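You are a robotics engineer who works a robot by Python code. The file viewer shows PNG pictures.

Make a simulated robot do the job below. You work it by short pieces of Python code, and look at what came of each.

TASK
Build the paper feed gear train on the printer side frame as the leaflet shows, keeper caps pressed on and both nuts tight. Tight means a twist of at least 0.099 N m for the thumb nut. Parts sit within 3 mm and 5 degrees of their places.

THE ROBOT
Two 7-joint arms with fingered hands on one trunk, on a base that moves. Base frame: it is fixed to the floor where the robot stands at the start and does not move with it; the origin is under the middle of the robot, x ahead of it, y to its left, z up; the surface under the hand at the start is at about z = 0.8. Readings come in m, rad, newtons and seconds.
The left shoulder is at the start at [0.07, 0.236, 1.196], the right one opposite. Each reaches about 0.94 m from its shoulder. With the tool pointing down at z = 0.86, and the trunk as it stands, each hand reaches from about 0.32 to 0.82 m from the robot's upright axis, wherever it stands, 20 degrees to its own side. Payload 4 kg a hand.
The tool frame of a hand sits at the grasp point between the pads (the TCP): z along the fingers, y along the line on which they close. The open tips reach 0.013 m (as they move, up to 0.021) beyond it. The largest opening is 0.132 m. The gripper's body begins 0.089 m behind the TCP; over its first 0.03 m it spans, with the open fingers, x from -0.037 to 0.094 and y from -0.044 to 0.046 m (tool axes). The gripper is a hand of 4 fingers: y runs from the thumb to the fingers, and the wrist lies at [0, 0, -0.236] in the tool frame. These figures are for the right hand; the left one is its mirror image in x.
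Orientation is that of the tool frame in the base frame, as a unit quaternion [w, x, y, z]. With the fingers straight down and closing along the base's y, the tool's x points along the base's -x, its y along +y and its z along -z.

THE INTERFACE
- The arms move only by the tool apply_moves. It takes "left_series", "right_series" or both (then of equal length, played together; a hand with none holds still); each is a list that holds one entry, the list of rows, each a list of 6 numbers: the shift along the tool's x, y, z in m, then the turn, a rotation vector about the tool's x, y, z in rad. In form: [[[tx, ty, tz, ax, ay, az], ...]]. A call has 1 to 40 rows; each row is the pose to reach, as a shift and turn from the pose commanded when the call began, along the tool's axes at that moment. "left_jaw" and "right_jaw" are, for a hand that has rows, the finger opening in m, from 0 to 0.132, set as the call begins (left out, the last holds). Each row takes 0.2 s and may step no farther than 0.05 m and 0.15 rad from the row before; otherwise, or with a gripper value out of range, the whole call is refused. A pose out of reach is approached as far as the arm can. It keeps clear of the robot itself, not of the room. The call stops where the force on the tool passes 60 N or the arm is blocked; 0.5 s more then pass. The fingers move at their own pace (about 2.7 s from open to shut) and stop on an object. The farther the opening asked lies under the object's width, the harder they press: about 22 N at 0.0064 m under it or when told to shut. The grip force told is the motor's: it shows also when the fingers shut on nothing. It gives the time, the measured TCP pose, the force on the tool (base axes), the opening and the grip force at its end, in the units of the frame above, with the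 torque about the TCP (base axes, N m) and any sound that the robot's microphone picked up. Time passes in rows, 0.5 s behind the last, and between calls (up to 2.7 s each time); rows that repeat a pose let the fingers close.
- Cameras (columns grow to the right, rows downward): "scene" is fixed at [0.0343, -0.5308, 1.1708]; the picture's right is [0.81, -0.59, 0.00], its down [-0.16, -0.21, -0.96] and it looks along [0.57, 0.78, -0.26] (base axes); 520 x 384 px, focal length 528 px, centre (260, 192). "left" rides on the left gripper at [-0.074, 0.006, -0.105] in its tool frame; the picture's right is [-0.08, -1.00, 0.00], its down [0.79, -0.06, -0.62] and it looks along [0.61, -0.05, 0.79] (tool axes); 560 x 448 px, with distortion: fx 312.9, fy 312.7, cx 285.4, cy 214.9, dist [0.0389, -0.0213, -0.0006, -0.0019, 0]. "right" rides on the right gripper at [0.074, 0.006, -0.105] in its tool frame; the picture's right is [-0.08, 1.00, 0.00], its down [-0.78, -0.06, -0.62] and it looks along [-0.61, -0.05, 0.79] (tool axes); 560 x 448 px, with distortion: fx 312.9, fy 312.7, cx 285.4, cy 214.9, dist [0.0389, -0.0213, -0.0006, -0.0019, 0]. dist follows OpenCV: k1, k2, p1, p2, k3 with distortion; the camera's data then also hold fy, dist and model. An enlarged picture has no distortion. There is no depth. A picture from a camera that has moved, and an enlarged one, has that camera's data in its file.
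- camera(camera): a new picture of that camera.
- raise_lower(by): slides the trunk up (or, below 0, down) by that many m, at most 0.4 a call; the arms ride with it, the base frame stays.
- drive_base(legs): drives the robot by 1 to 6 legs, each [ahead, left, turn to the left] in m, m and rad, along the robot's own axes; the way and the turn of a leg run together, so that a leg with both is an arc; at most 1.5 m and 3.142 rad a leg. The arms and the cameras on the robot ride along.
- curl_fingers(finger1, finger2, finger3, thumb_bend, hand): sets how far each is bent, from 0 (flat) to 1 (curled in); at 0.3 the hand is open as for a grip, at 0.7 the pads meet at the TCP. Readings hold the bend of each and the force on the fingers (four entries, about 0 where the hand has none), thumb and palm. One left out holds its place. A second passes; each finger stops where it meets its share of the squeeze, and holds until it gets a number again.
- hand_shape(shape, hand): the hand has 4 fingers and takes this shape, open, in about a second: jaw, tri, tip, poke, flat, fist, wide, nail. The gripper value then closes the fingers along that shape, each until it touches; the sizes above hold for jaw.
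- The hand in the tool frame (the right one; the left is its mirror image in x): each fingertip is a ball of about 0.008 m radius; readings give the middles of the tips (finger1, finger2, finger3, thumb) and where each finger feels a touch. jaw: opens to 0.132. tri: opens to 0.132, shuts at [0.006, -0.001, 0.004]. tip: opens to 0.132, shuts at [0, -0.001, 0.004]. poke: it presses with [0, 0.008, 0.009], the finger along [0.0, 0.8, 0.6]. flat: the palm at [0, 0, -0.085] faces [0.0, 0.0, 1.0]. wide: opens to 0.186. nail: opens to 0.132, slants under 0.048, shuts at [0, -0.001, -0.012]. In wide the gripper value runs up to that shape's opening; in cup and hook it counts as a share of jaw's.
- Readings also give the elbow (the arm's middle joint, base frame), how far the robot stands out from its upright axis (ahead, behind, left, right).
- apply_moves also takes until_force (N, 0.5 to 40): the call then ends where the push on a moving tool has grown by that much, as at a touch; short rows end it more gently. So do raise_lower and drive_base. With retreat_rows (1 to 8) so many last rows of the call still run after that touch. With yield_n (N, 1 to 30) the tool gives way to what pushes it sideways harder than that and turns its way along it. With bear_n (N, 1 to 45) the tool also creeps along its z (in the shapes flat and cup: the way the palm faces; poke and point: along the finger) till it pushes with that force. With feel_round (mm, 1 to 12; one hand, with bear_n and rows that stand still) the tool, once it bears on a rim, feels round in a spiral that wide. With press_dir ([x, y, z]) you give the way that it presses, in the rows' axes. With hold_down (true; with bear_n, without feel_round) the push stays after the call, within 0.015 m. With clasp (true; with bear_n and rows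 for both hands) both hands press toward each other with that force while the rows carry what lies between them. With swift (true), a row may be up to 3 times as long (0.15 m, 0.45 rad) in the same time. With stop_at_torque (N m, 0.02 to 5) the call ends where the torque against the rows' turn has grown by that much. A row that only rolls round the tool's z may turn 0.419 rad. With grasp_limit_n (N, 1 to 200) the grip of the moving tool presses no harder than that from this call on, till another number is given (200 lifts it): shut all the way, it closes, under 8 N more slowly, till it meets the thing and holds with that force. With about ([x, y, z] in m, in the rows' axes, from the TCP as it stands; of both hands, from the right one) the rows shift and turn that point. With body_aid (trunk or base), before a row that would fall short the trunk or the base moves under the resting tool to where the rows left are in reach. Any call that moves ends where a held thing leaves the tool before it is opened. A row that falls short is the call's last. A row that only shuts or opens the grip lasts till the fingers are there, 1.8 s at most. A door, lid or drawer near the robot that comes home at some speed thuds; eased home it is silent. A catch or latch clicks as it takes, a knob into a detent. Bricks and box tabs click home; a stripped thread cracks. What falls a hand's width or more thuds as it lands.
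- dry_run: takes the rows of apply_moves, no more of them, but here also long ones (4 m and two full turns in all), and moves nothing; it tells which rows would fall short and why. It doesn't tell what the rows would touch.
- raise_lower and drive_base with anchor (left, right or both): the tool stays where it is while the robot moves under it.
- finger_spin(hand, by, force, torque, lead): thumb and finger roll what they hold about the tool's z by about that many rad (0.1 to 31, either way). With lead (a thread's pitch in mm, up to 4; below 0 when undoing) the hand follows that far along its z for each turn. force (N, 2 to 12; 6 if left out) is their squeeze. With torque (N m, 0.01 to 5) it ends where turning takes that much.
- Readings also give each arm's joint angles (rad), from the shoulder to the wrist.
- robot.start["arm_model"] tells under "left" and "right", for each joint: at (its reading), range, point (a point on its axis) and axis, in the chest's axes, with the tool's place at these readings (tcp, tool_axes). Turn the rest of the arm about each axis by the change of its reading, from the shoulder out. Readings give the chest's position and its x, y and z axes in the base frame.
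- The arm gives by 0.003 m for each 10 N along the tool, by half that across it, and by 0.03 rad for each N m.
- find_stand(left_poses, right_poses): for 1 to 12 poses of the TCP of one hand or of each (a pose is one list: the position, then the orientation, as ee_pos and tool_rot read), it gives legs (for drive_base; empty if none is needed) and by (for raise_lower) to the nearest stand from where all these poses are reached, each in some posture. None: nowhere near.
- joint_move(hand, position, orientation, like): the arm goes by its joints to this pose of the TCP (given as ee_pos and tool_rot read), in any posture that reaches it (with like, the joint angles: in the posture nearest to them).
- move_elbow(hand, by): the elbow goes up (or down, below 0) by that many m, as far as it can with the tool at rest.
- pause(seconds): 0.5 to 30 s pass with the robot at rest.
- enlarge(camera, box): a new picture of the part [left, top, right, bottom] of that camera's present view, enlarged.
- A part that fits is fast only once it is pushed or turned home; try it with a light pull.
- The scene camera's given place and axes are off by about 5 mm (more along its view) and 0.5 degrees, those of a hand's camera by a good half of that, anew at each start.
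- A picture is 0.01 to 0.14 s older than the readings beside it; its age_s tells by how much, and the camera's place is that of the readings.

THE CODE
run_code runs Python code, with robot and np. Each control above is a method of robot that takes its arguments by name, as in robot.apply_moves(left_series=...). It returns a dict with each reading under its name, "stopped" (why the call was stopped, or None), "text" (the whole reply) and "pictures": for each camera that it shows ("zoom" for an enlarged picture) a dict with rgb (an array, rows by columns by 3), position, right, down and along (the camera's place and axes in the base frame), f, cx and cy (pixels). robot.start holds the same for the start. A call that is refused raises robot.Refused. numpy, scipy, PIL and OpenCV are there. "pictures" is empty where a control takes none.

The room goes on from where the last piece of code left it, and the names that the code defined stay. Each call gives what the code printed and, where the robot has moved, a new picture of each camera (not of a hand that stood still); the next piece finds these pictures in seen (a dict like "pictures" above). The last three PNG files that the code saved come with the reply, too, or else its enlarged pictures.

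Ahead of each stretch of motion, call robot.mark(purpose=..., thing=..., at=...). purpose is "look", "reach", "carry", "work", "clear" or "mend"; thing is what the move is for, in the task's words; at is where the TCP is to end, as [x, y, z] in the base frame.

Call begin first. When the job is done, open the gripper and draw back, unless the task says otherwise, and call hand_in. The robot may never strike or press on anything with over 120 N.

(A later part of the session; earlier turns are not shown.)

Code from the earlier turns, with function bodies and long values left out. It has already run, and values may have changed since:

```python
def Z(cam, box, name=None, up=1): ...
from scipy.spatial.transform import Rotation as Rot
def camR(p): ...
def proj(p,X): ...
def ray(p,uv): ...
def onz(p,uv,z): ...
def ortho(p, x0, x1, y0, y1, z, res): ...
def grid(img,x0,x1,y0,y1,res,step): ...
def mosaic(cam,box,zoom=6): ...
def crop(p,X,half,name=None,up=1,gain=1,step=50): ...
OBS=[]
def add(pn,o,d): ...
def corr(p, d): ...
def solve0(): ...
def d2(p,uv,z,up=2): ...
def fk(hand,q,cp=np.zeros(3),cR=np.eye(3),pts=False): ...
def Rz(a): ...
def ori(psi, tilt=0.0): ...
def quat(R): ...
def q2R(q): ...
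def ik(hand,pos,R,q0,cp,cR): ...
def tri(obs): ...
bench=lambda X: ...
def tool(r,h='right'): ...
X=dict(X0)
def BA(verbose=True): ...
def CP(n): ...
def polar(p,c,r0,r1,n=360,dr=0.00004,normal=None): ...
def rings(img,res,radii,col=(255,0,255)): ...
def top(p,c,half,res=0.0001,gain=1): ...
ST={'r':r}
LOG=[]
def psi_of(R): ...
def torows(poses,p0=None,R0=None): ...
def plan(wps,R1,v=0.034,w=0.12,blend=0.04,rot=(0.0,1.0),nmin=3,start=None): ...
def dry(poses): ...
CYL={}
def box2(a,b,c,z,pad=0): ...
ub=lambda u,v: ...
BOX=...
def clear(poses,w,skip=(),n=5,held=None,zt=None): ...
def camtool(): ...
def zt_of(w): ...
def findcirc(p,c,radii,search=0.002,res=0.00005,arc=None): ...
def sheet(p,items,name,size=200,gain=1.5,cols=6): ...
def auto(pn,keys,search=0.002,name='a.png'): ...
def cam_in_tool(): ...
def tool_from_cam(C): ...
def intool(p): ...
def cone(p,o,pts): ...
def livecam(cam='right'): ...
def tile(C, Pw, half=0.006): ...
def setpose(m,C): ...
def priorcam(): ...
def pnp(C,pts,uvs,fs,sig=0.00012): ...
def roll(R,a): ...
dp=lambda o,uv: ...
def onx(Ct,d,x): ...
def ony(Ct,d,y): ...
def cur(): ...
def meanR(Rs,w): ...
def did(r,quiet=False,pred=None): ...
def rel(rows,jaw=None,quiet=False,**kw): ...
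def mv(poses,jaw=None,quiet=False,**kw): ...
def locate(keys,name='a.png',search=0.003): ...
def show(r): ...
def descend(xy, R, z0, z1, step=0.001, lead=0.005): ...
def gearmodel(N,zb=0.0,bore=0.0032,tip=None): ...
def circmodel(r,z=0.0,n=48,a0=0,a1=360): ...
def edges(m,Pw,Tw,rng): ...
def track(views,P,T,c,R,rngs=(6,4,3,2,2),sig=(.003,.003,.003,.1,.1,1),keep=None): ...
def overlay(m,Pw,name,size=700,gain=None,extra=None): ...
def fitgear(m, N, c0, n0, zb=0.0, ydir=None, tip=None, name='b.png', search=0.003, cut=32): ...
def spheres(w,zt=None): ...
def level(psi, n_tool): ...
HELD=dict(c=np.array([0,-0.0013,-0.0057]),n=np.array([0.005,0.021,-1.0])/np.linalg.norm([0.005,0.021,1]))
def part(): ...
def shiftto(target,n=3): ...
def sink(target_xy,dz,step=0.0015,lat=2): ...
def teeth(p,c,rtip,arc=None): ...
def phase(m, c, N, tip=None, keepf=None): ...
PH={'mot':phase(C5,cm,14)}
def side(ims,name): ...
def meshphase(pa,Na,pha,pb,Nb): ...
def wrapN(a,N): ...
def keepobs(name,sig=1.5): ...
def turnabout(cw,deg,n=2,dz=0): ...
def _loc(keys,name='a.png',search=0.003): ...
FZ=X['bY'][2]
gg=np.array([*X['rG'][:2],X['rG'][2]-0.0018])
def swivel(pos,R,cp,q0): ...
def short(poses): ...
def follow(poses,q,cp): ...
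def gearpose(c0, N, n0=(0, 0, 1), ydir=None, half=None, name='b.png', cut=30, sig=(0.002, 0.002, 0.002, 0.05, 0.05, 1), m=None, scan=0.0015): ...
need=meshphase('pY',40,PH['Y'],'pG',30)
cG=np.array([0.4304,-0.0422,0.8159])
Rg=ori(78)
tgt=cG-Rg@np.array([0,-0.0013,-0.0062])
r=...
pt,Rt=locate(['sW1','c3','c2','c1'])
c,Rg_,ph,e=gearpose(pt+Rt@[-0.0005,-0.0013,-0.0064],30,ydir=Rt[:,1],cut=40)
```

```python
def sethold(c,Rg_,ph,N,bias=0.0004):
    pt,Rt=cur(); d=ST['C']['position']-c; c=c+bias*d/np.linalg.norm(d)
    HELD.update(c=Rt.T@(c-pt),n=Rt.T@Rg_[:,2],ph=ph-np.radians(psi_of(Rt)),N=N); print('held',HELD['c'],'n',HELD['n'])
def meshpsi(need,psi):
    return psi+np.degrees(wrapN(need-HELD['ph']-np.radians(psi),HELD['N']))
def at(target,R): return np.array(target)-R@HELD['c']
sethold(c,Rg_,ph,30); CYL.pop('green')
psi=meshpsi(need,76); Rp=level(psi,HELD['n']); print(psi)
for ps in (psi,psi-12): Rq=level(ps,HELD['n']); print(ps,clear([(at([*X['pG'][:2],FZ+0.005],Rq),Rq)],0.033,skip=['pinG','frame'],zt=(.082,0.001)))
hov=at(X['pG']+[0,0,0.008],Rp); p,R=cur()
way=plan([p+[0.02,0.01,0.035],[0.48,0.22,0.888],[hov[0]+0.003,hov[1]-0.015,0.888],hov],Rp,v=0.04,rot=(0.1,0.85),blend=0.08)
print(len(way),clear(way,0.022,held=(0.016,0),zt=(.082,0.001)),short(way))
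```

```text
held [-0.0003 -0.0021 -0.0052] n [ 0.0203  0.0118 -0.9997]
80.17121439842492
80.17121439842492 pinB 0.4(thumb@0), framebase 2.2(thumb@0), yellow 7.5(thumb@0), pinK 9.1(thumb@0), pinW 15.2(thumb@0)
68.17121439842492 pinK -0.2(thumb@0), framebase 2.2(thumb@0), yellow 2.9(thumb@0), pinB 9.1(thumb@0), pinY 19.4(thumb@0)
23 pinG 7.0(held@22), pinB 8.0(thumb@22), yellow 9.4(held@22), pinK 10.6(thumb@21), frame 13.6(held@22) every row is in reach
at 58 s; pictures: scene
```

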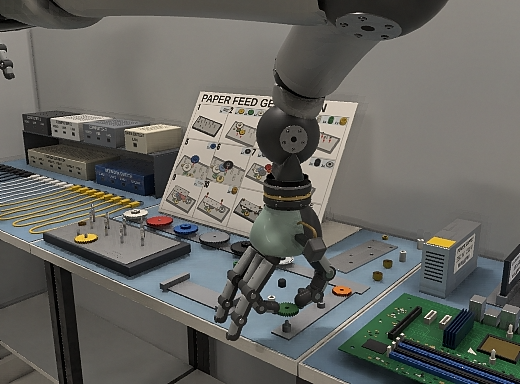

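```python
r=mv(way)
def refit(pin,keys,cut=40):
    pt,Rt=locate(keys)
    c,Rg_,ph,e=gearpose(part(),HELD['N'],Rt@HELD['n'],ydir=Rt[:,1],cut=cut,scan=0.0005); sethold(c,Rg_,ph,HELD['N'])
    print('part - pin',((part()-X[pin])*1000).round(2),'normal',Rg_[:2,2],'res %.2f'%e); return ph
ph=refit('pG',['pY','pO','pW','p1','pK']); print('phase err',np.degrees(wrapN(need-ph,30)))
S5=mosaic('scene',[50,195,136,259]); crop(CP(S5),X['pG'],(200,110),'c.png',2,1.4)
cs,q=findcirc(CP(S5),part(),0.0032,0.002); C=ST['C']; ct=tri([(C,proj(C,part())),(CP(S5),proj(CP(S5),cs))]); print('triangulated',(ct-X['pG'])*1000,q)
```

```text
t=64.1 | pos [0.3039 0.4323 0.8399] psi 80.0 z [-0.01  -0.016] | F [0.4, -0.2, -0.5] T [-0.01, -0.02, 0.0] | open 0.0208 grip 5.1 ff [0.1, 4.1, 0.1, 0.0, 4.1]
    ['right_touch: [-, [-0.0017, 0.0118, -0.0038], -, [-0.0015, -0.0173, -0.0033]]']
out of view pO
located [0.3034 0.4322 0.8397] z-axis [-0.0114 -0.0153] psi 80.22 shift [ 0.4 -0.5 -0.9] max res 0.47
   located minus aim (mm): [-0.5 -1.8  0.8] turn (mrad) [ 2.6 -3.7  1. ]
held [-0.0009 -0.0025 -0.0052] n [ 0.0123  0.0189 -0.9997]
part - pin [-0.02 -1.27  8.85] normal [-0.0094  0.0065] res 0.47
phase err 3.053244947659848
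triangulated [ 0.4307 -1.0421  8.3621] 2.6224155
at 64 s; pictures: scene, right, a.png, b.png, c.png
```

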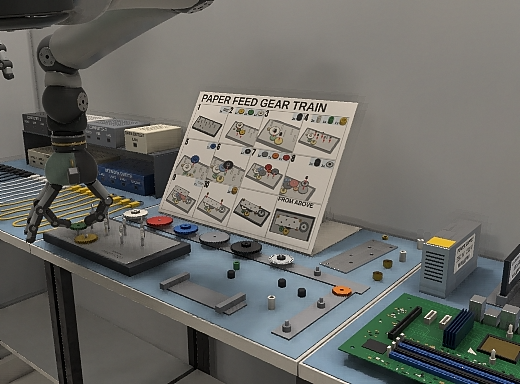

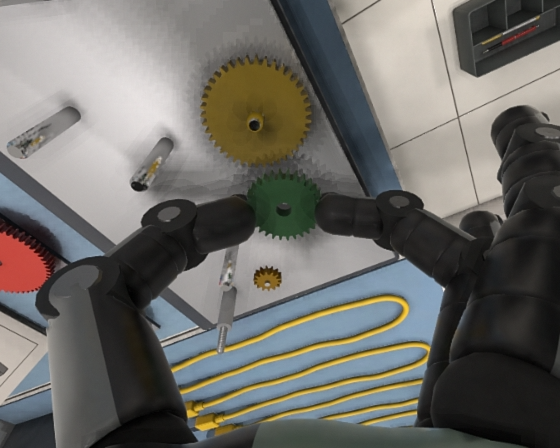

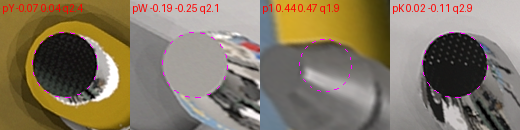

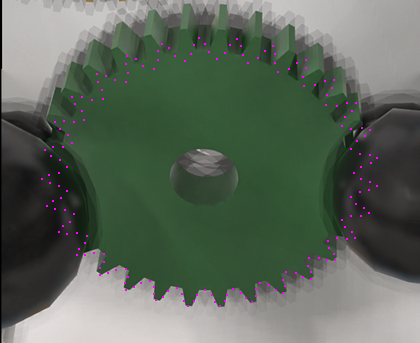

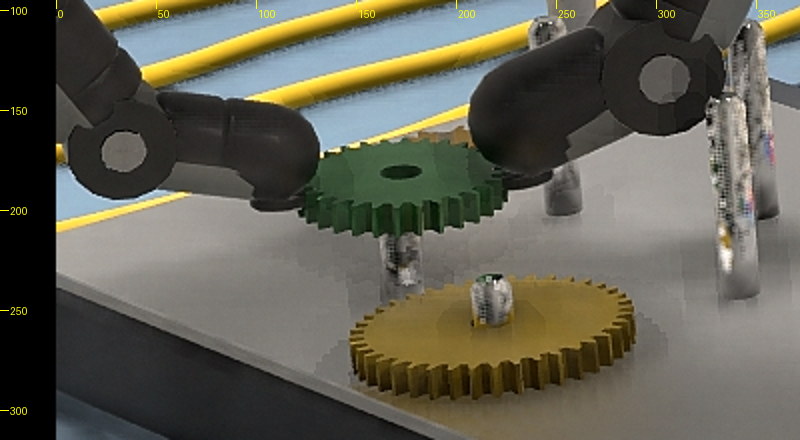

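```python
def refit(pin,keys,cut=40,zb=0.0):
    pt,Rt=locate(keys); N=HELD['N']
    m=tile(ST['C'],part(),(N/2+5)*1e-3)
    c,Rg_,e=fitgear(m,N,part(),Rt@HELD['n'],zb=zb,ydir=Rt[:,1],cut=cut,search=0.002); ph=np.arctan2(Rg_[1,0],Rg_[0,0]); sethold(c,Rg_,ph,N)
    if pin: print('part - pin',((part()-X[pin])*1000).round(2),end=' ')
    print('normal',Rg_[:2,2],'res %.2f'%e); return ph
ph=refit('pG',['pY','pW','pK','pR']); print('phase err',np.degrees(wrapN(need-ph,30)))
cs,q=findcirc(CP(S5),part(),0.0032,0.002); C=ST['C']; ct=tri([(C,proj(C,part())),(CP(S5),proj(CP(S5),cs))]); print('triangulated',(ct-X['pG'])*1000,q)
```

```text
located [0.3037 0.4324 0.8393] z-axis [-0.0124 -0.0157] psi 80.16 shift [ 0.2 -0.1  0. ] max res 0.05
   located minus aim (mm): [-0.2 -1.7  0.4] turn (mrad) [ 2.2 -2.7 -0.1]
held [-0.0003 -0.003  -0.0053] n [ 0.0596 -0.0393 -0.9974]
part - pin [ 0.69 -1.81  8.49] normal [ 0.041  -0.0497] res 0.50
phase err 0.44766956781802436
triangulated [ 0.6348 -1.8661  8.5844] 2.2925339
at 64 s; pictures: a.png, b.png
```

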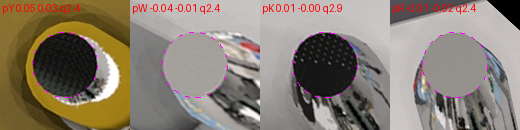

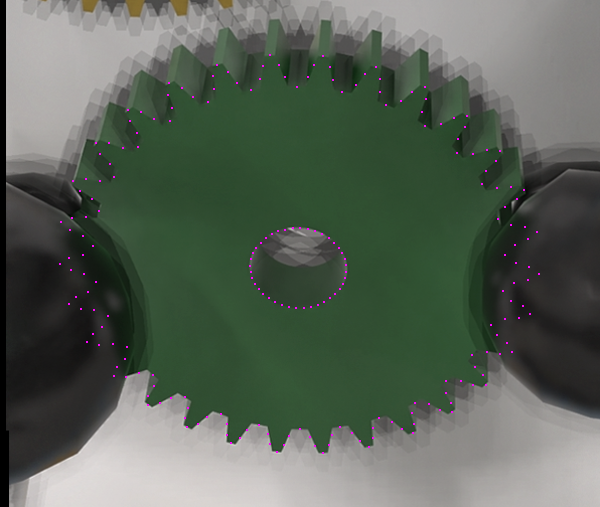

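```python
def align(target,psi=None,n=3,f=1.0):
    p,R=cur(); nw=R@HELD['n']; Q=Rot.align_vectors([[0,0,1]],[nw])[0].as_rotvec()*f
    if psi is not None: Q=Q+[0,0,np.radians(psi-psi_of(R))]
    c0=part(); out=[]
    for s in (1-np.cos(np.pi*np.arange(1,n+1)/n))/2:
        Rn=Rot.from_rotvec(Q*s).as_matrix()@R; out.append((c0+(np.array(target)-c0)*s-Rn@HELD['c'],Rn))
    return out
pl=align(X['pG']+[0,0,0.006],f=0.85); print(clear(pl+[(pl[-1][0]-[0,0,.012],pl[-1][1])],0.028,zt=(.082,0.001),skip=['pinG']))
r=mv(pl)
ph=refit('pG',['pY','pW','pK','pR']); print('phase err',np.degrees(wrapN(need-ph,30)))
```

```text
frame 0.0(finger@3), framebase 2.0(finger@3), pinB 3.6(thumb@3), yellow 6.8(thumb@3), pinK 9.1(thumb@0)
t=65.1 | pos [0.3037 0.4343 0.8356] psi 80.2 z [ 0.019 -0.06 ] | F [0.2, -0.5, 0.8] T [0.05, 0.02, -0.01] | open 0.0208 grip 4.6 ff [0.1, 4.1, 0.0, 0.0, 4.2]
    ['right_touch: [-, [-0.002, 0.0122, -0.0035], -, [0.0, -0.0173, -0.0027]]']
located [0.3032 0.4345 0.8372] z-axis [ 0.019  -0.0586] psi 80.22 shift [ 0.3  0.1 -0.6] max res 0.07
   located minus aim (mm): [0.1 0.5 0.5] turn (mrad) [-0.6  3.4  0.5]
held [-0.0003 -0.003  -0.0052] n [ 0.0629 -0.039  -0.9973]
part - pin [0.09 0.57 6.37] normal [ 0.0086 -0.0101] res 0.49
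phase err 0.47145850919055143
at 65 s; pictures: scene, a.png, b.png
```

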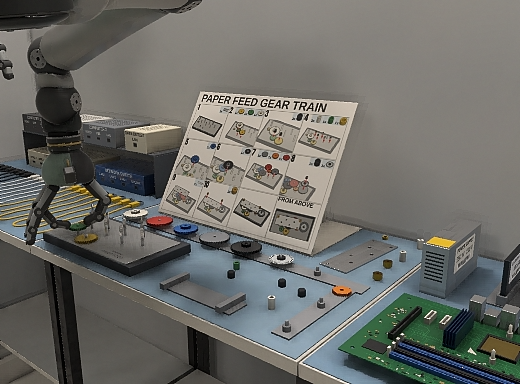

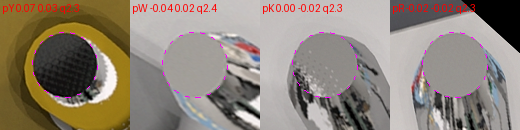

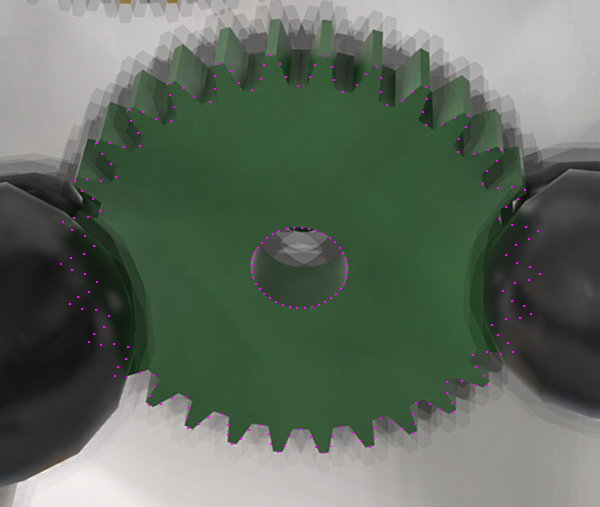

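```python
r=mv(sink(X['pG'][:2]+[0,0.0001],part()[2]-FZ-0.005,lat=1),until_force=3)
locate(['pY','pW','pK','pR']); print('part - pin',(part()-X['pG'])*1000,'top above frame',(part()[2]-FZ)*1000)
S5=mosaic('scene',[50,195,136,259]); crop(CP(S5),X['pG'],(200,110),'b.png',2.2,1.4)
z=Z('right',[220,120,350,250],'c.png',1.2)
```

```text
t=67.8 | pos [0.3037 0.4348 0.8241] psi 80.2 z [ 0.018 -0.058] | F [0.4, -0.5, 0.4] T [0.02, -0.01, 0.04] | open 0.0207 grip 5.1 ff [0.0, 3.7, 0.1, 0.0, 4.5]
    ['right_touch: [-, [-0.002, 0.0113, -0.0039], -, [0.0, -0.0178, -0.0037]]', "stopped in row 9 (right hand): the force on the tool changed by as much as was asked; the commanded pose now lies on the row's line, as far along as the tool got"]
out of view pR
located [0.3032 0.4339 0.8242] z-axis [ 0.0181 -0.059 ] psi 80.19 shift [ 0.2 -0.1 -0.4] max res 0.08
part - pin [ 0.1133 -0.0071 -6.5814] top above frame 5.002955507207751
at 68 s; pictures: scene, right, a.png, b.png, c.png
```

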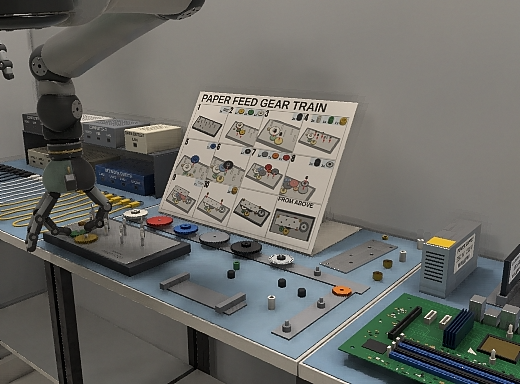

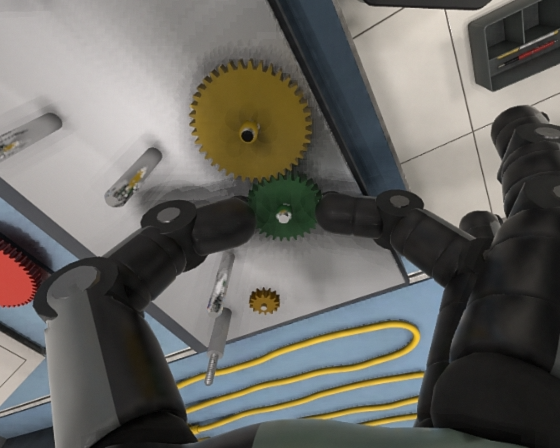

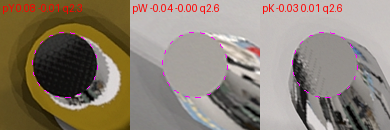

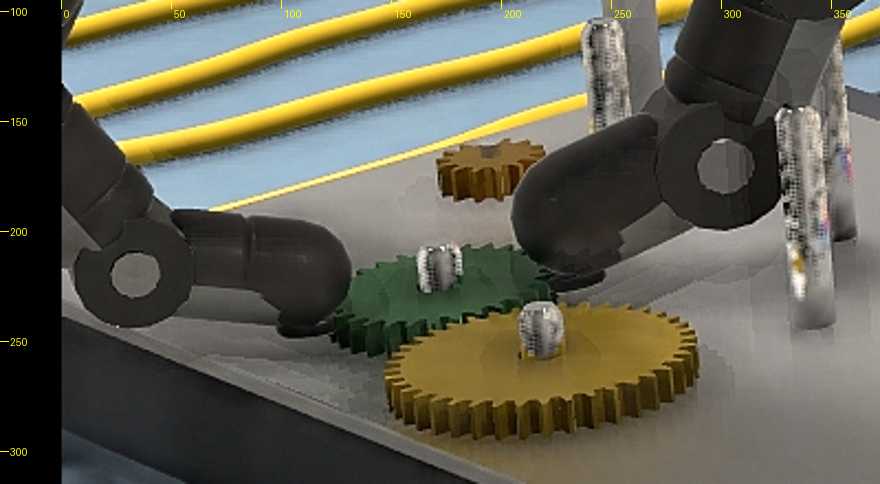

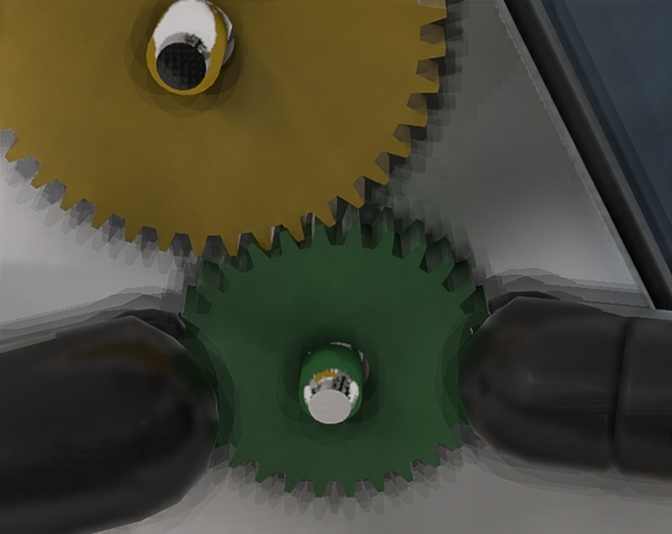

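```python
for L in LOG: print('%.1f'%L['clock'],L['right_shape'],L['right_opening'],L['right_gripper_force'],L['right_bend'],np.array(L['right_fingertips'])[:,1:].ravel())
```

```text
9.5 tip 0.0543 0.0 [0.01, 0.54, 0.01, 0.53] [ 0.1011 -0.0107  0.0352  0.0062  0.1008 -0.011  -0.0367  0.0039]
10.4 nail 0.1226 0.1 [0.01, 0.3, 0.01, 0.34] [ 0.1011 -0.0107  0.0728  0.0055  0.1008 -0.011  -0.0715  0.0049]
14.6 nail 0.0487 0.0 [0.01, 0.59, 0.02, 0.42] [ 0.1027 -0.0123  0.0321 -0.0102  0.1    -0.0103 -0.0329 -0.0133]
15.5 tip 0.1313 0.1 [0.01, 0.3, 0.02, 0.32] [ 0.1027 -0.0123  0.0728  0.0067  0.1017 -0.01   -0.0733  0.0041]
19.6 tip 0.0529 0.0 [0.02, 0.54, 0.01, 0.54] [ 0.1006 -0.0101  0.0338  0.0047  0.1038 -0.0117 -0.0356  0.0033]
21.2 tip 0.052 0.0 [0.02, 0.54, 0.01, 0.54] [ 0.1006 -0.0101  0.0338  0.0047  0.1038 -0.0117 -0.0356  0.0033]
23.1 tip 0.0275 6.2 [0.09, 0.64, 0.09, 0.61] [ 0.0946 -0.0056  0.0178  0.0039  0.0954 -0.0056 -0.024   0.0032]
24.6 tip 0.0597 0.1 [0.02, 0.52, 0.07, 0.52] [ 0.1008 -0.0112  0.0381  0.0055  0.0958 -0.006  -0.0397  0.003 ]
25.5 nail 0.1318 0.0 [0.02, 0.3, 0.03, 0.31] [ 0.1008 -0.0112  0.0729  0.0047  0.0991 -0.0094 -0.0725  0.0042]
27.8 nail 0.0488 0.0 [0.03, 0.6, 0.01, 0.42] [ 0.1    -0.0098  0.0313 -0.0119  0.102  -0.0118 -0.0362 -0.0098]
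31.7 nail 0.0487 0.0 [0.02, 0.59, 0.02, 0.42] [ 0.1008 -0.0106  0.0323 -0.0105  0.102  -0.0118 -0.0338 -0.0111]
32.8 nail 0.0487 0.1 [0.02, 0.59, 0.02, 0.42] [ 0.0998 -0.0107  0.0323 -0.0105  0.102  -0.0118 -0.0341 -0.013 ]
35.1 nail 0.0312 5.2 [0.07, 0.66, 0.14, 0.46] [ 0.0958 -0.0068  0.0216 -0.0105  0.0912 -0.0036 -0.0268 -0.0116]
36.5 nail 0.0312 5.2 [0.12, 0.66, 0.22, 0.46] [ 0.0917 -0.0037  0.0233 -0.0112  0.0825  0.     -0.0271 -0.0139]
41.8 nail 0.0312 4.5 [0.12, 0.66, 0.22, 0.46] [ 0.0917 -0.0037  0.0233 -0.0112  0.0825  0.     -0.0271 -0.0139]
42.5 nail 0.0312 4.8 [0.12, 0.66, 0.22, 0.46] [ 0.0917 -0.0037  0.0233 -0.0112  0.0825  0.     -0.0271 -0.0139]
44.5 nail 0.0312 5.0 [0.12, 0.66, 0.22, 0.46] [ 0.0917 -0.0037  0.0233 -0.0112  0.0825  0.     -0.0271 -0.0139]
45.2 nail 0.0312 4.9 [0.12, 0.66, 0.22, 0.46] [ 0.0917 -0.0037  0.0216 -0.0115  0.0825  0.     -0.0271 -0.0139]
47.1 nail 0.0428 0.1 [0.04, 0.61, 0.02, 0.42] [ 0.0987 -0.0089  0.0293 -0.0109  0.1018 -0.0106 -0.0321 -0.0127]
48.2 nail 0.0425 0.0 [0.02, 0.61, 0.02, 0.42] [ 0.1025 -0.0122  0.0293 -0.0109  0.1018 -0.0106 -0.0321 -0.0127]
53.3 nail 0.0416 0.1 [0.01, 0.61, 0.02, 0.42] [ 0.1025 -0.0122  0.0284 -0.0106  0.1018 -0.0106 -0.0313 -0.0132]
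54.3 nail 0.0416 0.0 [0.01, 0.61, 0.02, 0.42] [ 0.1025 -0.0122  0.0284 -0.0106  0.1018 -0.0106 -0.0313 -0.0132]
56.8 nail 0.0214 4.8 [0.15, 0.7, 0.2, 0.5] [ 0.0886 -0.0027  0.0169 -0.0112  0.0844  0.0018 -0.0236 -0.0125]
58.3 nail 0.0208 5.0 [0.21, 0.7, 0.22, 0.51] [ 0.0836  0.0006  0.0169 -0.01    0.0816  0.0012 -0.0236 -0.0125]
64.1 nail 0.0208 5.1 [0.22, 0.71, 0.22, 0.51] [ 0.0821  0.0022  0.0179 -0.0102  0.0824  0.0007 -0.0236 -0.0125]
65.1 nail 0.0208 4.6 [0.22, 0.71, 0.22, 0.51] [ 0.0821  0.0022  0.0179 -0.0102  0.0824  0.0007 -0.0236 -0.0125]
67.8 nail 0.0207 5.1 [0.22, 0.7, 0.22, 0.5] [ 0.0821  0.0022  0.0179 -0.0102  0.0824  0.0007 -0.0225 -0.0131]
at 68 s; pictures: none, as the robot has not moved
```

```python
CYL['green']=[*X['pG'][:2],.016,FZ+.005]
for k in 'GYWBKROE': CYL['pin'+k]=[*X['p'+k][:2],0.003,X['p'+k][2]]
for k in '12': CYL['post'+k]=[*X['p'+k][:2],0.0045,X['s'+k][2]]; CYL['stud'+k]=[*X['p'+k][:2],0.002,X['p'+k][2]]
BOX['cables']=box2(ub(.40,.468),ub(.68,.468),ub(.68,.7),0.8075)
gw=X['gW']; p,R=cur()
for psi in(5,14,25):
    print(psi,clear([(np.array([gw[0],gw[1],gw[2]-0.0075]),ori(psi))],0.026,skip=['white','whiteS','peggW'],zt=(.082,.001)))
    print('   place',clear([(np.array([*X['pW'][:2],FZ+0.0055]),ori(psi))],0.018,skip=['pinW'],zt=(.082,.001)))
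Rg=roll(ori(12),-0.02)
way=[(p,R)]*2+plan([p+[0,0,0.055],[gw[0]-0.01,gw[1]-0.005,0.875],[gw[0],gw[1],0.828]],Rg,v=0.025,w=0.13,rot=(0.22,0.9),blend=0.03)
print(len(way),clear(way,0.028,skip=['frame','framebase','green'],zt=(.082,.001)),short(way))
```

```text
5 cables -1.8(spare@0), red 8.8(thumb@0), pegrR 23.8(thumb@0), framebase 43.5(thumb@0), stud1 45.7(cam@0)
   place pinK 0.1(thumb@0), framebase 0.5(spare@0), mot 3.3(finger@0), post1 5.1(finger@0), frame 6.0(finger@0)
14 cables -1.8(spare@0), red 8.2(thumb@0), pegrR 22.6(thumb@0), framebase 41.1(spare@0), stud1 42.5(cam@0)
   place pinK 0.1(thumb@0), mot 3.0(finger@0), framebase 4.5(spare@0), pinB 5.6(thumb@0), frame 6.0(finger@0)
25 cables -1.8(spare@0), red 8.8(thumb@0), pegrR 23.7(thumb@0), framebase 28.7(spare@0), stud1 42.5(cam@0)
   place pinB -0.4(thumb@0), framebase 0.6(spare@0), mot 3.4(finger@0), pinK 4.4(thumb@0), frame 6.0(finger@0)
29 pinB 2.8(thumb@0), yellow 6.6(thumb@0), pinG 9.1(thumb@0), pinK 10.2(thumb@0), whiteS 10.6(finger@28) every row is in reach
at 68 s; pictures: scene
```

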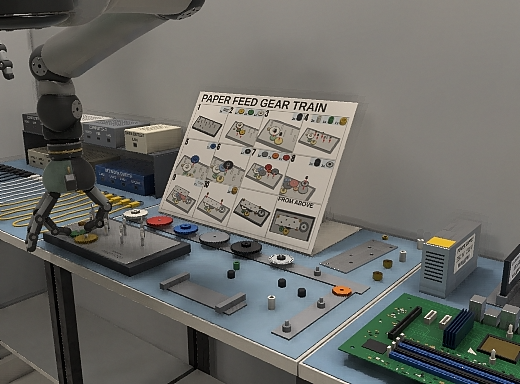

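```python
Rg=roll(ori(20),-0.02)
way=[(p,R)]*2+plan([p+[0,0,0.055],[gw[0]-0.01,gw[1]-0.005,0.875],[gw[0],gw[1],0.828]],Rg,v=0.027,w=0.13,rot=(0.22,0.9),blend=0.03)
robot.mark(purpose='clear',thing='green gear',at=[float(p[0]),float(p[1]),0.875])
robot.mark(purpose='reach',thing='white gear',at=[float(gw[0]),float(gw[1]),0.815])
r=mv(way,jaw=0.028)
pt,Rt=locate(['gW','rR','p1','gB'],'a.png')
zw=gw[2]-0.006
m=tile(ST['C'],gw,0.033); c,Rg_,e=fitgear(m,52,gw-[0,0,0.006],np.array([0,0,1.]),zb=0.006,ydir=Rt[:,1],cut=45); print(c,c-gw,Rg_[:,2],e)
```

```text
t=74.3 | pos [0.4579 0.526  0.8286] psi 20.1 z [-0.007  0.017] | F [0.2, -0.1, 0.7] T [-0.01, 0.01, 0.02] | open 0.0283 grip 0.1 ff [0.1, 0.0, 0.1, 0.0, 0.1]
out of view p1
out of view gB
located [0.4583 0.5246 0.8289] z-axis [-0.0058  0.0175] psi 20.09 shift [-0.7  0.6 -0.4] max res 0.08
   located minus aim (mm): [0.1 0.6 0.9] turn (mrad) [-1.2 -1.1  1.6]
[0.4583 0.5241 0.8159] [ 0.0001  0.     -0.0062] [-0.0004  0.002   1.    ] 0.4748601463515804
at 74 s; pictures: scene, right, a.png, b.png
```

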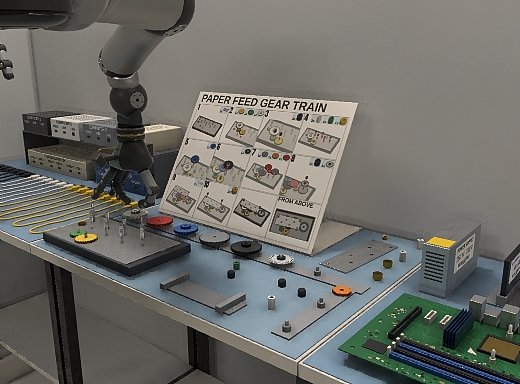

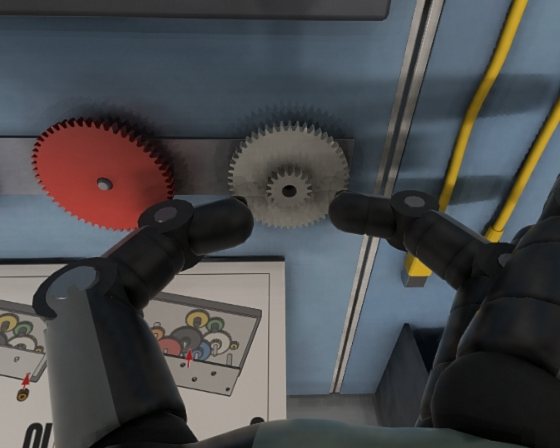

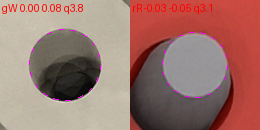

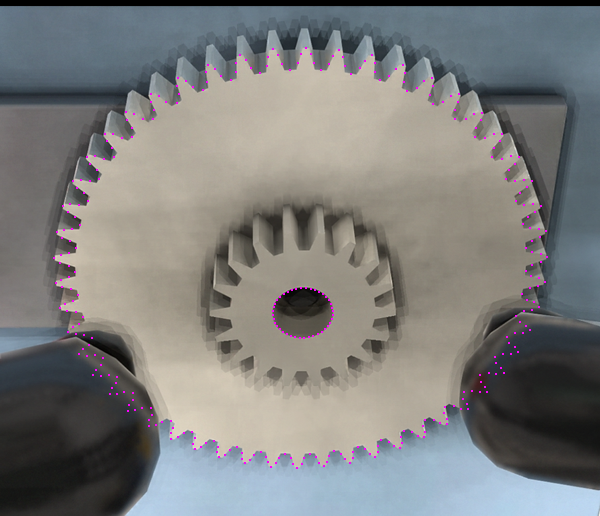

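```python
def goto_tool(cw,ctool,v=0.006,nmin=4,lat=True):
    # pure shift (no turn) so that world point cw lies at ctool in the tool frame; sideways part first
    p,R=cur(); t=np.array(cw)-R@np.array(ctool); d=t-p; n=max(nmin,int(np.ceil(np.linalg.norm(d)*1.57/v)))
    u=(1-np.cos(np.pi*np.arange(1,n+1)/n))/2
    return [(p+np.r_[d[:2]*min(1,x*1.6),d[2]*x],R) for x in u]
cW=np.array([0.4582,0.5241,0.8222])
r=mv(goto_tool(cW,[0,-0.0018,-0.0078]),until_force=2)
pt,Rt=locate(['gW','rR']); d=Rt.T@(cW-pt); print('hub in tool',d)
```

```text
t=75.6 | pos [0.4566 0.5273 0.8145] psi 20.3 z [-0.007  0.017] | F [-0.6, 0.1, 0.2] T [0.01, -0.02, -0.02] | open 0.0283 grip 0.1 ff [0.0, 0.0, 0.1, 0.1, 0.1]
located [0.4578 0.5265 0.8148] z-axis [-0.0057  0.0178] psi 20.20 shift [ 0.   1.2 -0.1] max res 0.13
   located minus aim (mm): [0.3 0.6 0.3] turn (mrad) [ 0.3 -0.1  1.9]
hub in tool [ 0.0005 -0.0023 -0.0075]
at 76 s; pictures: scene, right, a.png
```

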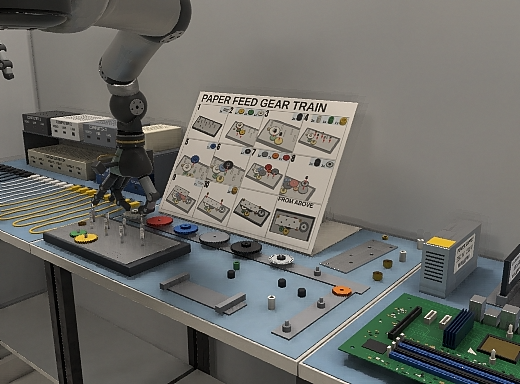

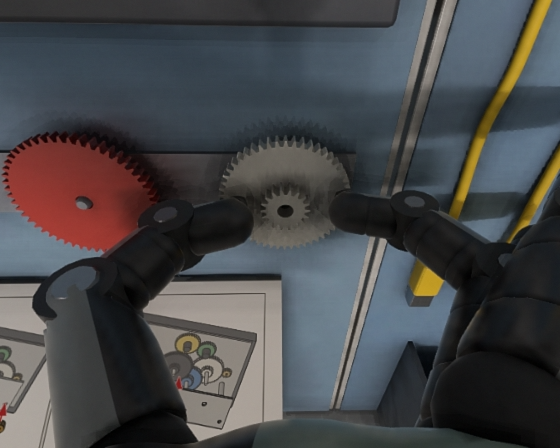

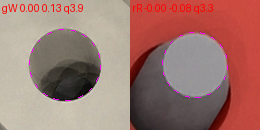

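```python
r=rel([[0.0003,-0.0004,0.0004,0,0,0]]*5,jaw=0.0,grasp_limit_n=5)
if 0.006<r['right_opening']<0.021:
    robot.mark(purpose='carry',thing='white gear',at=[float(X['pW'][0]),float(X['pW'][1]),0.83])
    p,R=cur(); r=mv([(p+[0,0,z],R) for z in (0.002,0.006,0.012,0.018,0.021)])
HELD.update(c=np.array([0,-0.002,0.0003]),n=np.array([0,0,-1.]),N=52)
X['pegW']=np.array([*X['gW'][:2],X['rR'][2]]); 
ph=refit(None,['rR'],cut=40,zb=0.006)
```

```text
t=78.1 | pos [0.4576 0.5254 0.8151] psi 20.1 z [-0.005  0.019] | F [-0.7, 0.3, 2.9] T [-0.02, 0.01, 0.0] | open 0.0106 grip 4.9 ff [0.1, 5.4, 0.0, 0.1, 4.7]
    ['right_mean force: [-0.68, 0.39, 2.62]', 'right_touch: [-, [-0.0012, 0.0066, -0.006], -, [0.0007, -0.0102, -0.007]]']
t=79.6 | pos [0.4569 0.5257 0.8344] psi 20.1 z [-0.005  0.019] | F [0.5, -0.2, 0.0] T [-0.02, 0.0, 0.0] | open 0.0099 grip 5.6 ff [0.0, 3.6, 0.0, 0.0, 3.8]
    ['right_touch: [-, [-0.0018, 0.0056, -0.0047], -, [0.001, -0.0103, -0.0043]]']
located [0.457  0.5251 0.8347] z-axis [-0.0057  0.0182] psi 20.18 shift [-0.1  0.  -0.1] max res 0.01
   located minus aim (mm): [-0.6 -0.7 -0.9] turn (mrad) [-0.8  0.2  0.3]
held [ 0.0002 -0.002  -0.0002] n [ 0.0398 -0.0273 -0.9988]
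normal [-0.0223 -0.0576] res 0.46
at 80 s; pictures: scene, right, a.png, b.png
```

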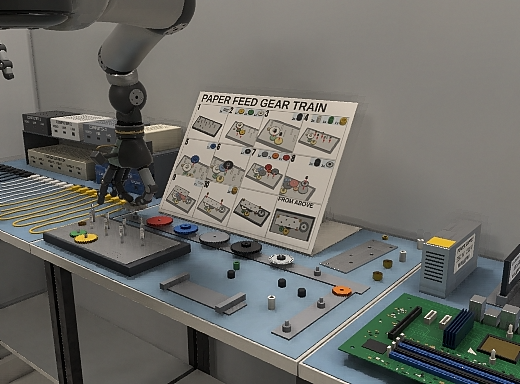

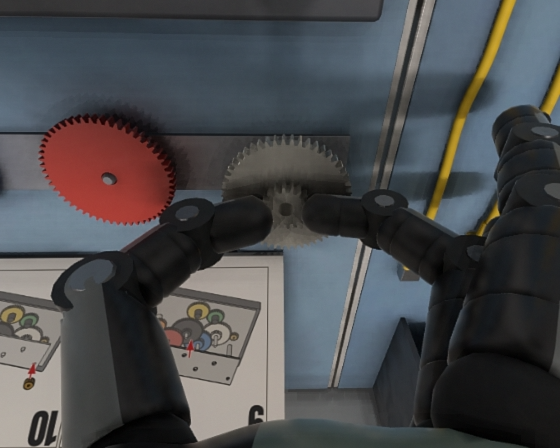

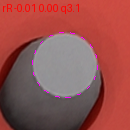

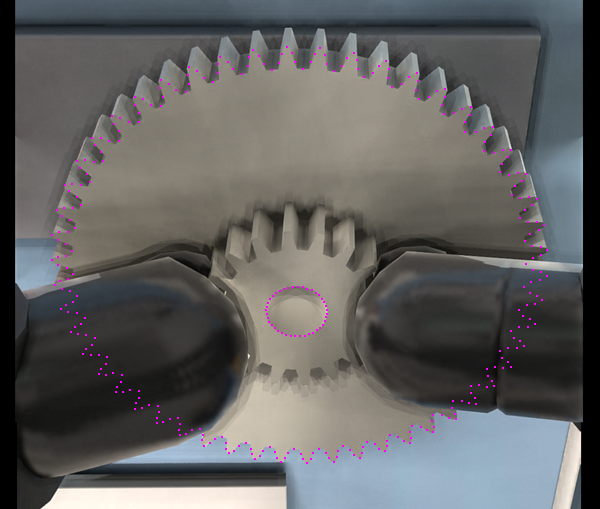

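```python
CYL.pop('white'); CYL.pop('whiteS')
need=meshphase('mot',14,PH['mot'],'pW',52); psi=meshpsi(need,97); Rp=level(psi,HELD['n']); print(psi)
print(clear([(at([*X['pW'][:2],FZ+0.005],Rp),Rp)],0.02,skip=['pinW'],zt=(.082,0.001)))
hov=at(X['pW']+[0,0,0.008],Rp); p,R=cur()
way=plan([p+[-0.005,0,0.05],[hov[0]+0.005,hov[1]+0.003,0.888],hov],Rp,v=0.03,w=0.13,rot=(0.15,0.88),blend=0.03)
print(len(way),clear(way,0.011,held=(0.027,0.005),zt=(.082,0.001)),short(way))
r=mv(way)
ph=refit('pW',['pY','pG','pK','pR'],zb=0.006); print('phase err',np.degrees(wrapN(need-ph,52)))
```

```text
96.59744062557586
framebase -5.9(spare@0), frame 2.7(spare@0), green 4.3(finger@0), pinG 10.1(finger@0), pinB 11.1(thumb@0)
28 pinB 8.6(held@27), pinW 12.4(thumb@27), stud1 13.4(held@24), post1 16.5(held@27), peggW 19.1(finger@0) every row is in reach
t=85.3 | pos [0.3366 0.4587 0.8658] psi 96.6 z [ 0.032 -0.036] | F [1.0, 0.9, -0.2] T [0.0, 0.03, 0.03] | open 0.0105 grip 5.3 ff [0.1, 3.9, 0.0, 0.1, 3.9]
    ['right_touch: [-, [-0.0015, 0.0074, -0.0036], -, [0.0015, -0.0097, -0.0041]]']
out of view pR
located [0.3365 0.4582 0.8655] z-axis [ 0.0311 -0.0374] psi 96.59 shift [ 0.6  0.1 -0.3] max res 0.11
   located minus aim (mm): [-1.   0.6  0.7] turn (mrad) [-0.9  0.6 -0.8]
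held [ 0.0001 -0.0017 -0.0006] n [ 0.0519  0.0074 -0.9986]
part - pin [-1.34  0.7   9.16] normal [-0.0325 -0.0151] res 0.58
phase err -0.6990423438056812
at 85 s; pictures: scene, right, a.png, b.png
```

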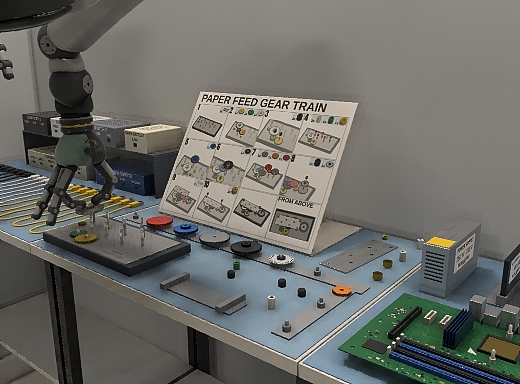

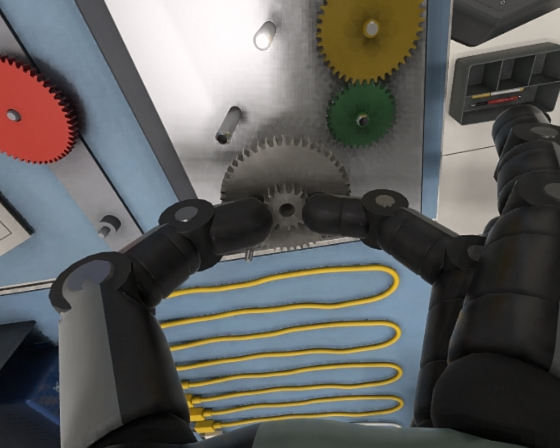

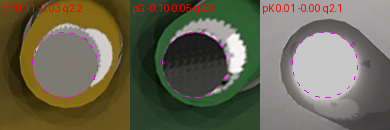

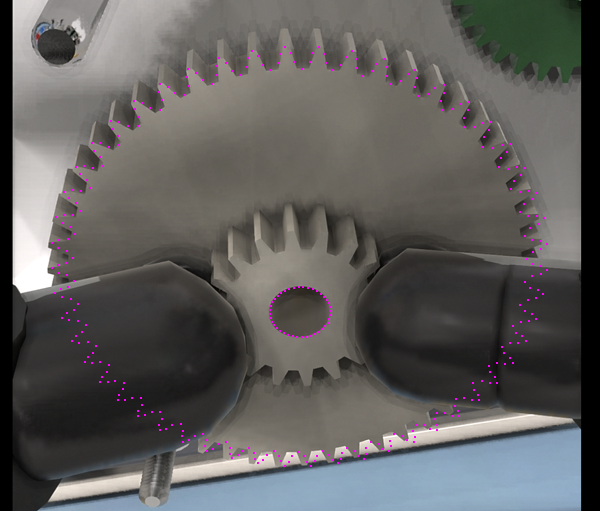

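```python
def fitgear(m,N,c0,n0,zb=0.0,ydir=None,tip=None,name='b.png',search=0.003,cut=32,tilts=(0,),keepf=None):
    P,T,n=gearmodel(N,zb,tip=tip); cb,q=findcirc(m,c0+n0*zb,0.0032,search); rd=(cb-m['position'])/np.linalg.norm(cb-m['position']); c=cb-n0*zb
    def keep(vi,Pw):
        v=Pw-c; rad=np.linalg.norm(v,axis=1); k=np.ones(len(Pw),bool)
        if ydir is not None:
            s=np.cross(ydir,[0,0,1.]); s=s*np.sign(s@(m['position']-c)); a=v@s/rad
            k=(a>np.sin(np.radians(cut*0.35)))|(a<-np.sin(np.radians(cut*1.5 if zb else cut)))|(np.arange(len(Pw))>=n)
        return k
    cand=[]
    for tx in tilts:
      for ty in tilts:
        nn=n0+[tx,ty,0]; nn/=np.linalg.norm(nn); R0=Rot.align_vectors([nn],[[0,0,1]])[0].as_matrix(); best=None
        for dz in np.linspace(-.003,.003,5):
            for ph in np.linspace(0,2*np.pi/N,10,endpoint=False):
                R=R0@Rz(ph); cc=cb+rd*dz-nn*zb; Pw=cc+P[:n]@R.T; k=keep(0,Pw); sc=np.sqrt(edges(m,Pw[k],T[:n][k]@R.T,2)[3]).mean()
                if best is None or sc>best[0]: best=(sc,cc,R)
        cand.append(best)
    out=[]
    for sc,cc,R in sorted(cand,key=lambda x:-x[0])[:3]:
        cc,R,e=track([m],P,T,cc,R,rngs=(6,5,4,3,3,2,2),keep=keep); Pw=cc+P@R.T; k=keep(0,Pw)
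        out.append((np.sqrt(edges(m,Pw[k],T[k]@R.T,1)[4]).mean(),cc,R,e))
    sc,c,R,e=max(out,key=lambda x:x[0]); print('fit scores',[round(float(o[0]),2) for o in out])
    if name: overlay(m,c+P@R.T,name,600)
    return c,R,e
def refit(pin,keys,cut=40,zb=0.0,tilts=(-.05,0,.05)):
    pt,Rt=locate(keys); N=HELD['N']
    m=tile(ST['C'],part(),(N/2+5)*1e-3)
    c,Rg_,e=fitgear(m,N,part(),Rt@HELD['n'],zb=zb,ydir=Rt[:,1],cut=cut,search=0.002,tilts=tilts); ph=np.arctan2(Rg_[1,0],Rg_[0,0]); sethold(c,Rg_,ph,N)
    if pin: print('part - pin',((part()-X[pin])*1000).round(2),end=' ')
    print('normal',Rg_[:2,2],'res %.2f'%e); return ph
ph=refit('pW',['pY','pG','pK'],zb=0.006,tilts=(-.15,-.1,-.05,0,.05,.1,.15))
S5=mosaic('scene',[50,180,136,244]); crop(CP(S5),X['pW'],(170,110),'c.png',2.6,1.4)
```

```text
located [0.3365 0.4582 0.8656] z-axis [ 0.031  -0.0379] psi 96.57 shift [ 0.3  0.  -0.3] max res 0.11
   located minus aim (mm): [-1.   0.6  0.8] turn (mrad) [-1.5  0.7 -1.1]
fit scores [1.21, 1.21, 1.21]
held [ 0.     -0.002  -0.0006] n [ 0.0528  0.0546 -0.9971]
part - pin [-0.96  0.78  9.17] normal [-0.0792 -0.0209] res 0.49
at 85 s; pictures: a.png, b.png, c.png
```

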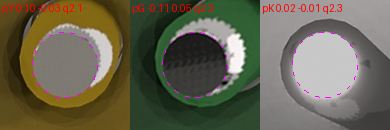

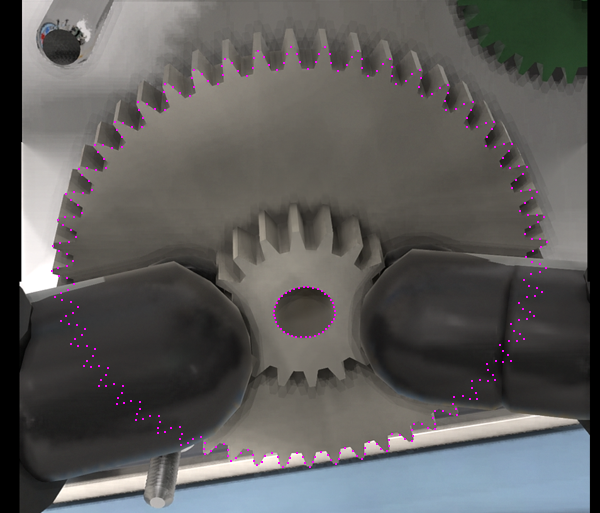

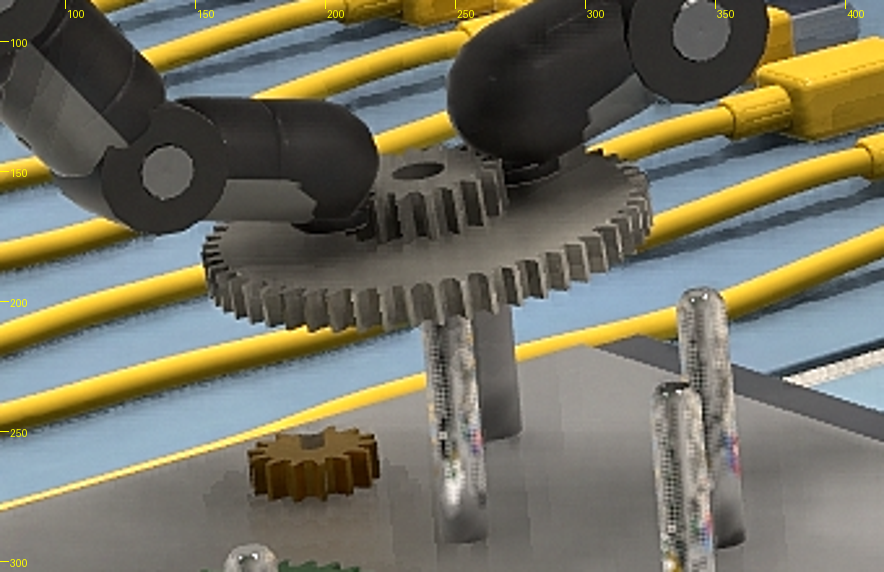

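```python
psi=meshpsi(need,96.6); print(psi)
r=mv(align(X['pW']+[0,0,0.006],psi=psi,n=4))
ph=refit('pW',['pY','pG','pK'],zb=0.006); print('phase err',np.degrees(wrapN(need-ph,52)))
```

```text
96.92173137480924
t=86.5 | pos [0.3372 0.4567 0.8625] psi 97.0 z [-0.041 -0.055] | F [0.4, -0.1, 0.1] T [-0.04, 0.0, 0.01] | open 0.0105 grip 5.0 ff [0.1, 3.9, 0.0, 0.1, 3.8]
    ['right_touch: [-, [-0.0024, 0.0075, -0.0039], -, [0.0017, -0.0095, -0.0039]]']
located [0.3373 0.4565 0.8619] z-axis [-0.042  -0.0566] psi 96.94 shift [ 0.6 -0.1  0.5] max res 0.09
   located minus aim (mm): [-0.1 -0.9 -0.7] turn (mrad) [ 2.2 -5.8  0.3]
fit scores [1.13, 1.13, 1.13]
held [ 0.0001 -0.002  -0.0006] n [ 0.0569  0.0554 -0.9968]
part - pin [-0.14 -0.9   5.35] normal [-0.0061 -0.0066] res 0.47
phase err 0.1050600896212183
at 86 s; pictures: scene, right, a.png, b.png
```

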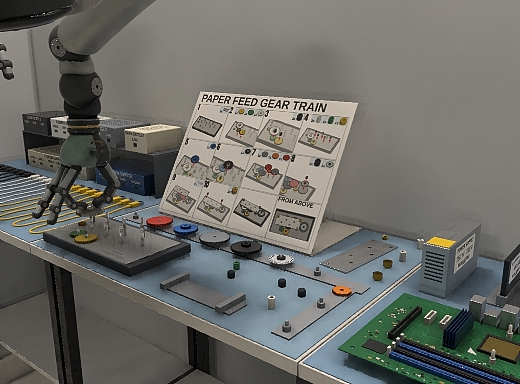

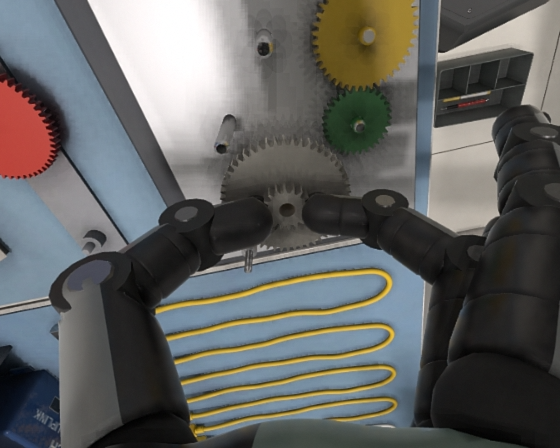

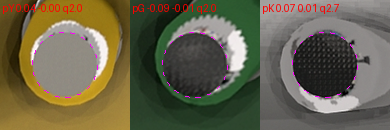

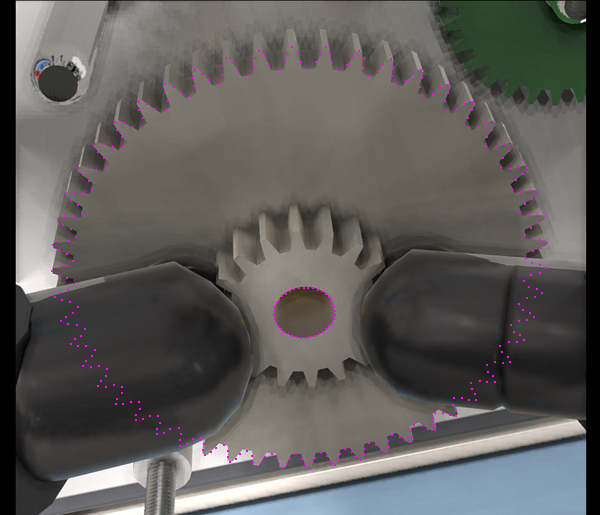

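```python
def thread(xy,dz,first=(0.0,0.0012,0.0025,0.004),step=0.003,last=(0.002,0.001)):
    p,R=cur(); d=np.r_[np.array(xy)-part()[:2],0]; zs=list(first); z1=dz-last[0]
    if z1>zs[-1]+0.0005: zs+=list(np.linspace(zs[-1],z1,int(np.ceil((z1-zs[-1])/step))+1)[1:])
    zs+=[dz-l for l in last[1:] if dz-l>zs[-1]]+[dz]
    return [(p+d-[0,0,z],R) for z in zs]
r=mv(thread(X['pW'][:2]+[0,-0.0001],part()[2]-FZ-0.005),until_force=3)
locate(['pY','pG','pK']); print('part - pin',(part()-X['pW'])*1000,'top above frame',(part()[2]-FZ)*1000)
S5=mosaic('scene',[50,195,136,259]); crop(CP(S5),X['bW']+[0,0,0.005],(200,110),'b.png',2.2,1.4)
```

```text
t=90.3 | pos [0.3376 0.4586 0.8284] psi 97.0 z [-0.041 -0.055] | F [0.7, -1.0, 1.4] T [0.02, -0.01, -0.01] | open 0.0112 grip 4.9 ff [0.0, 4.3, 0.0, 0.1, 3.9]
    ['right_touch: [-, [0.0, 0.0063, -0.0035], -, [-0.0005, -0.0098, -0.0054]]', "stopped in row 15 (right hand): the force on the tool changed by as much as was asked; the commanded pose now lies on the row's line, as far along as the tool got"]
located [0.3377 0.4578 0.8285] z-axis [-0.0413 -0.0549] psi 96.92 shift [ 0.3 -0.4 -0.3] max res 0.09
part - pin [  0.2393   0.4119 -27.9825] top above frame 4.599883037236463
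at 90 s; pictures: scene, right, a.png, b.png
```

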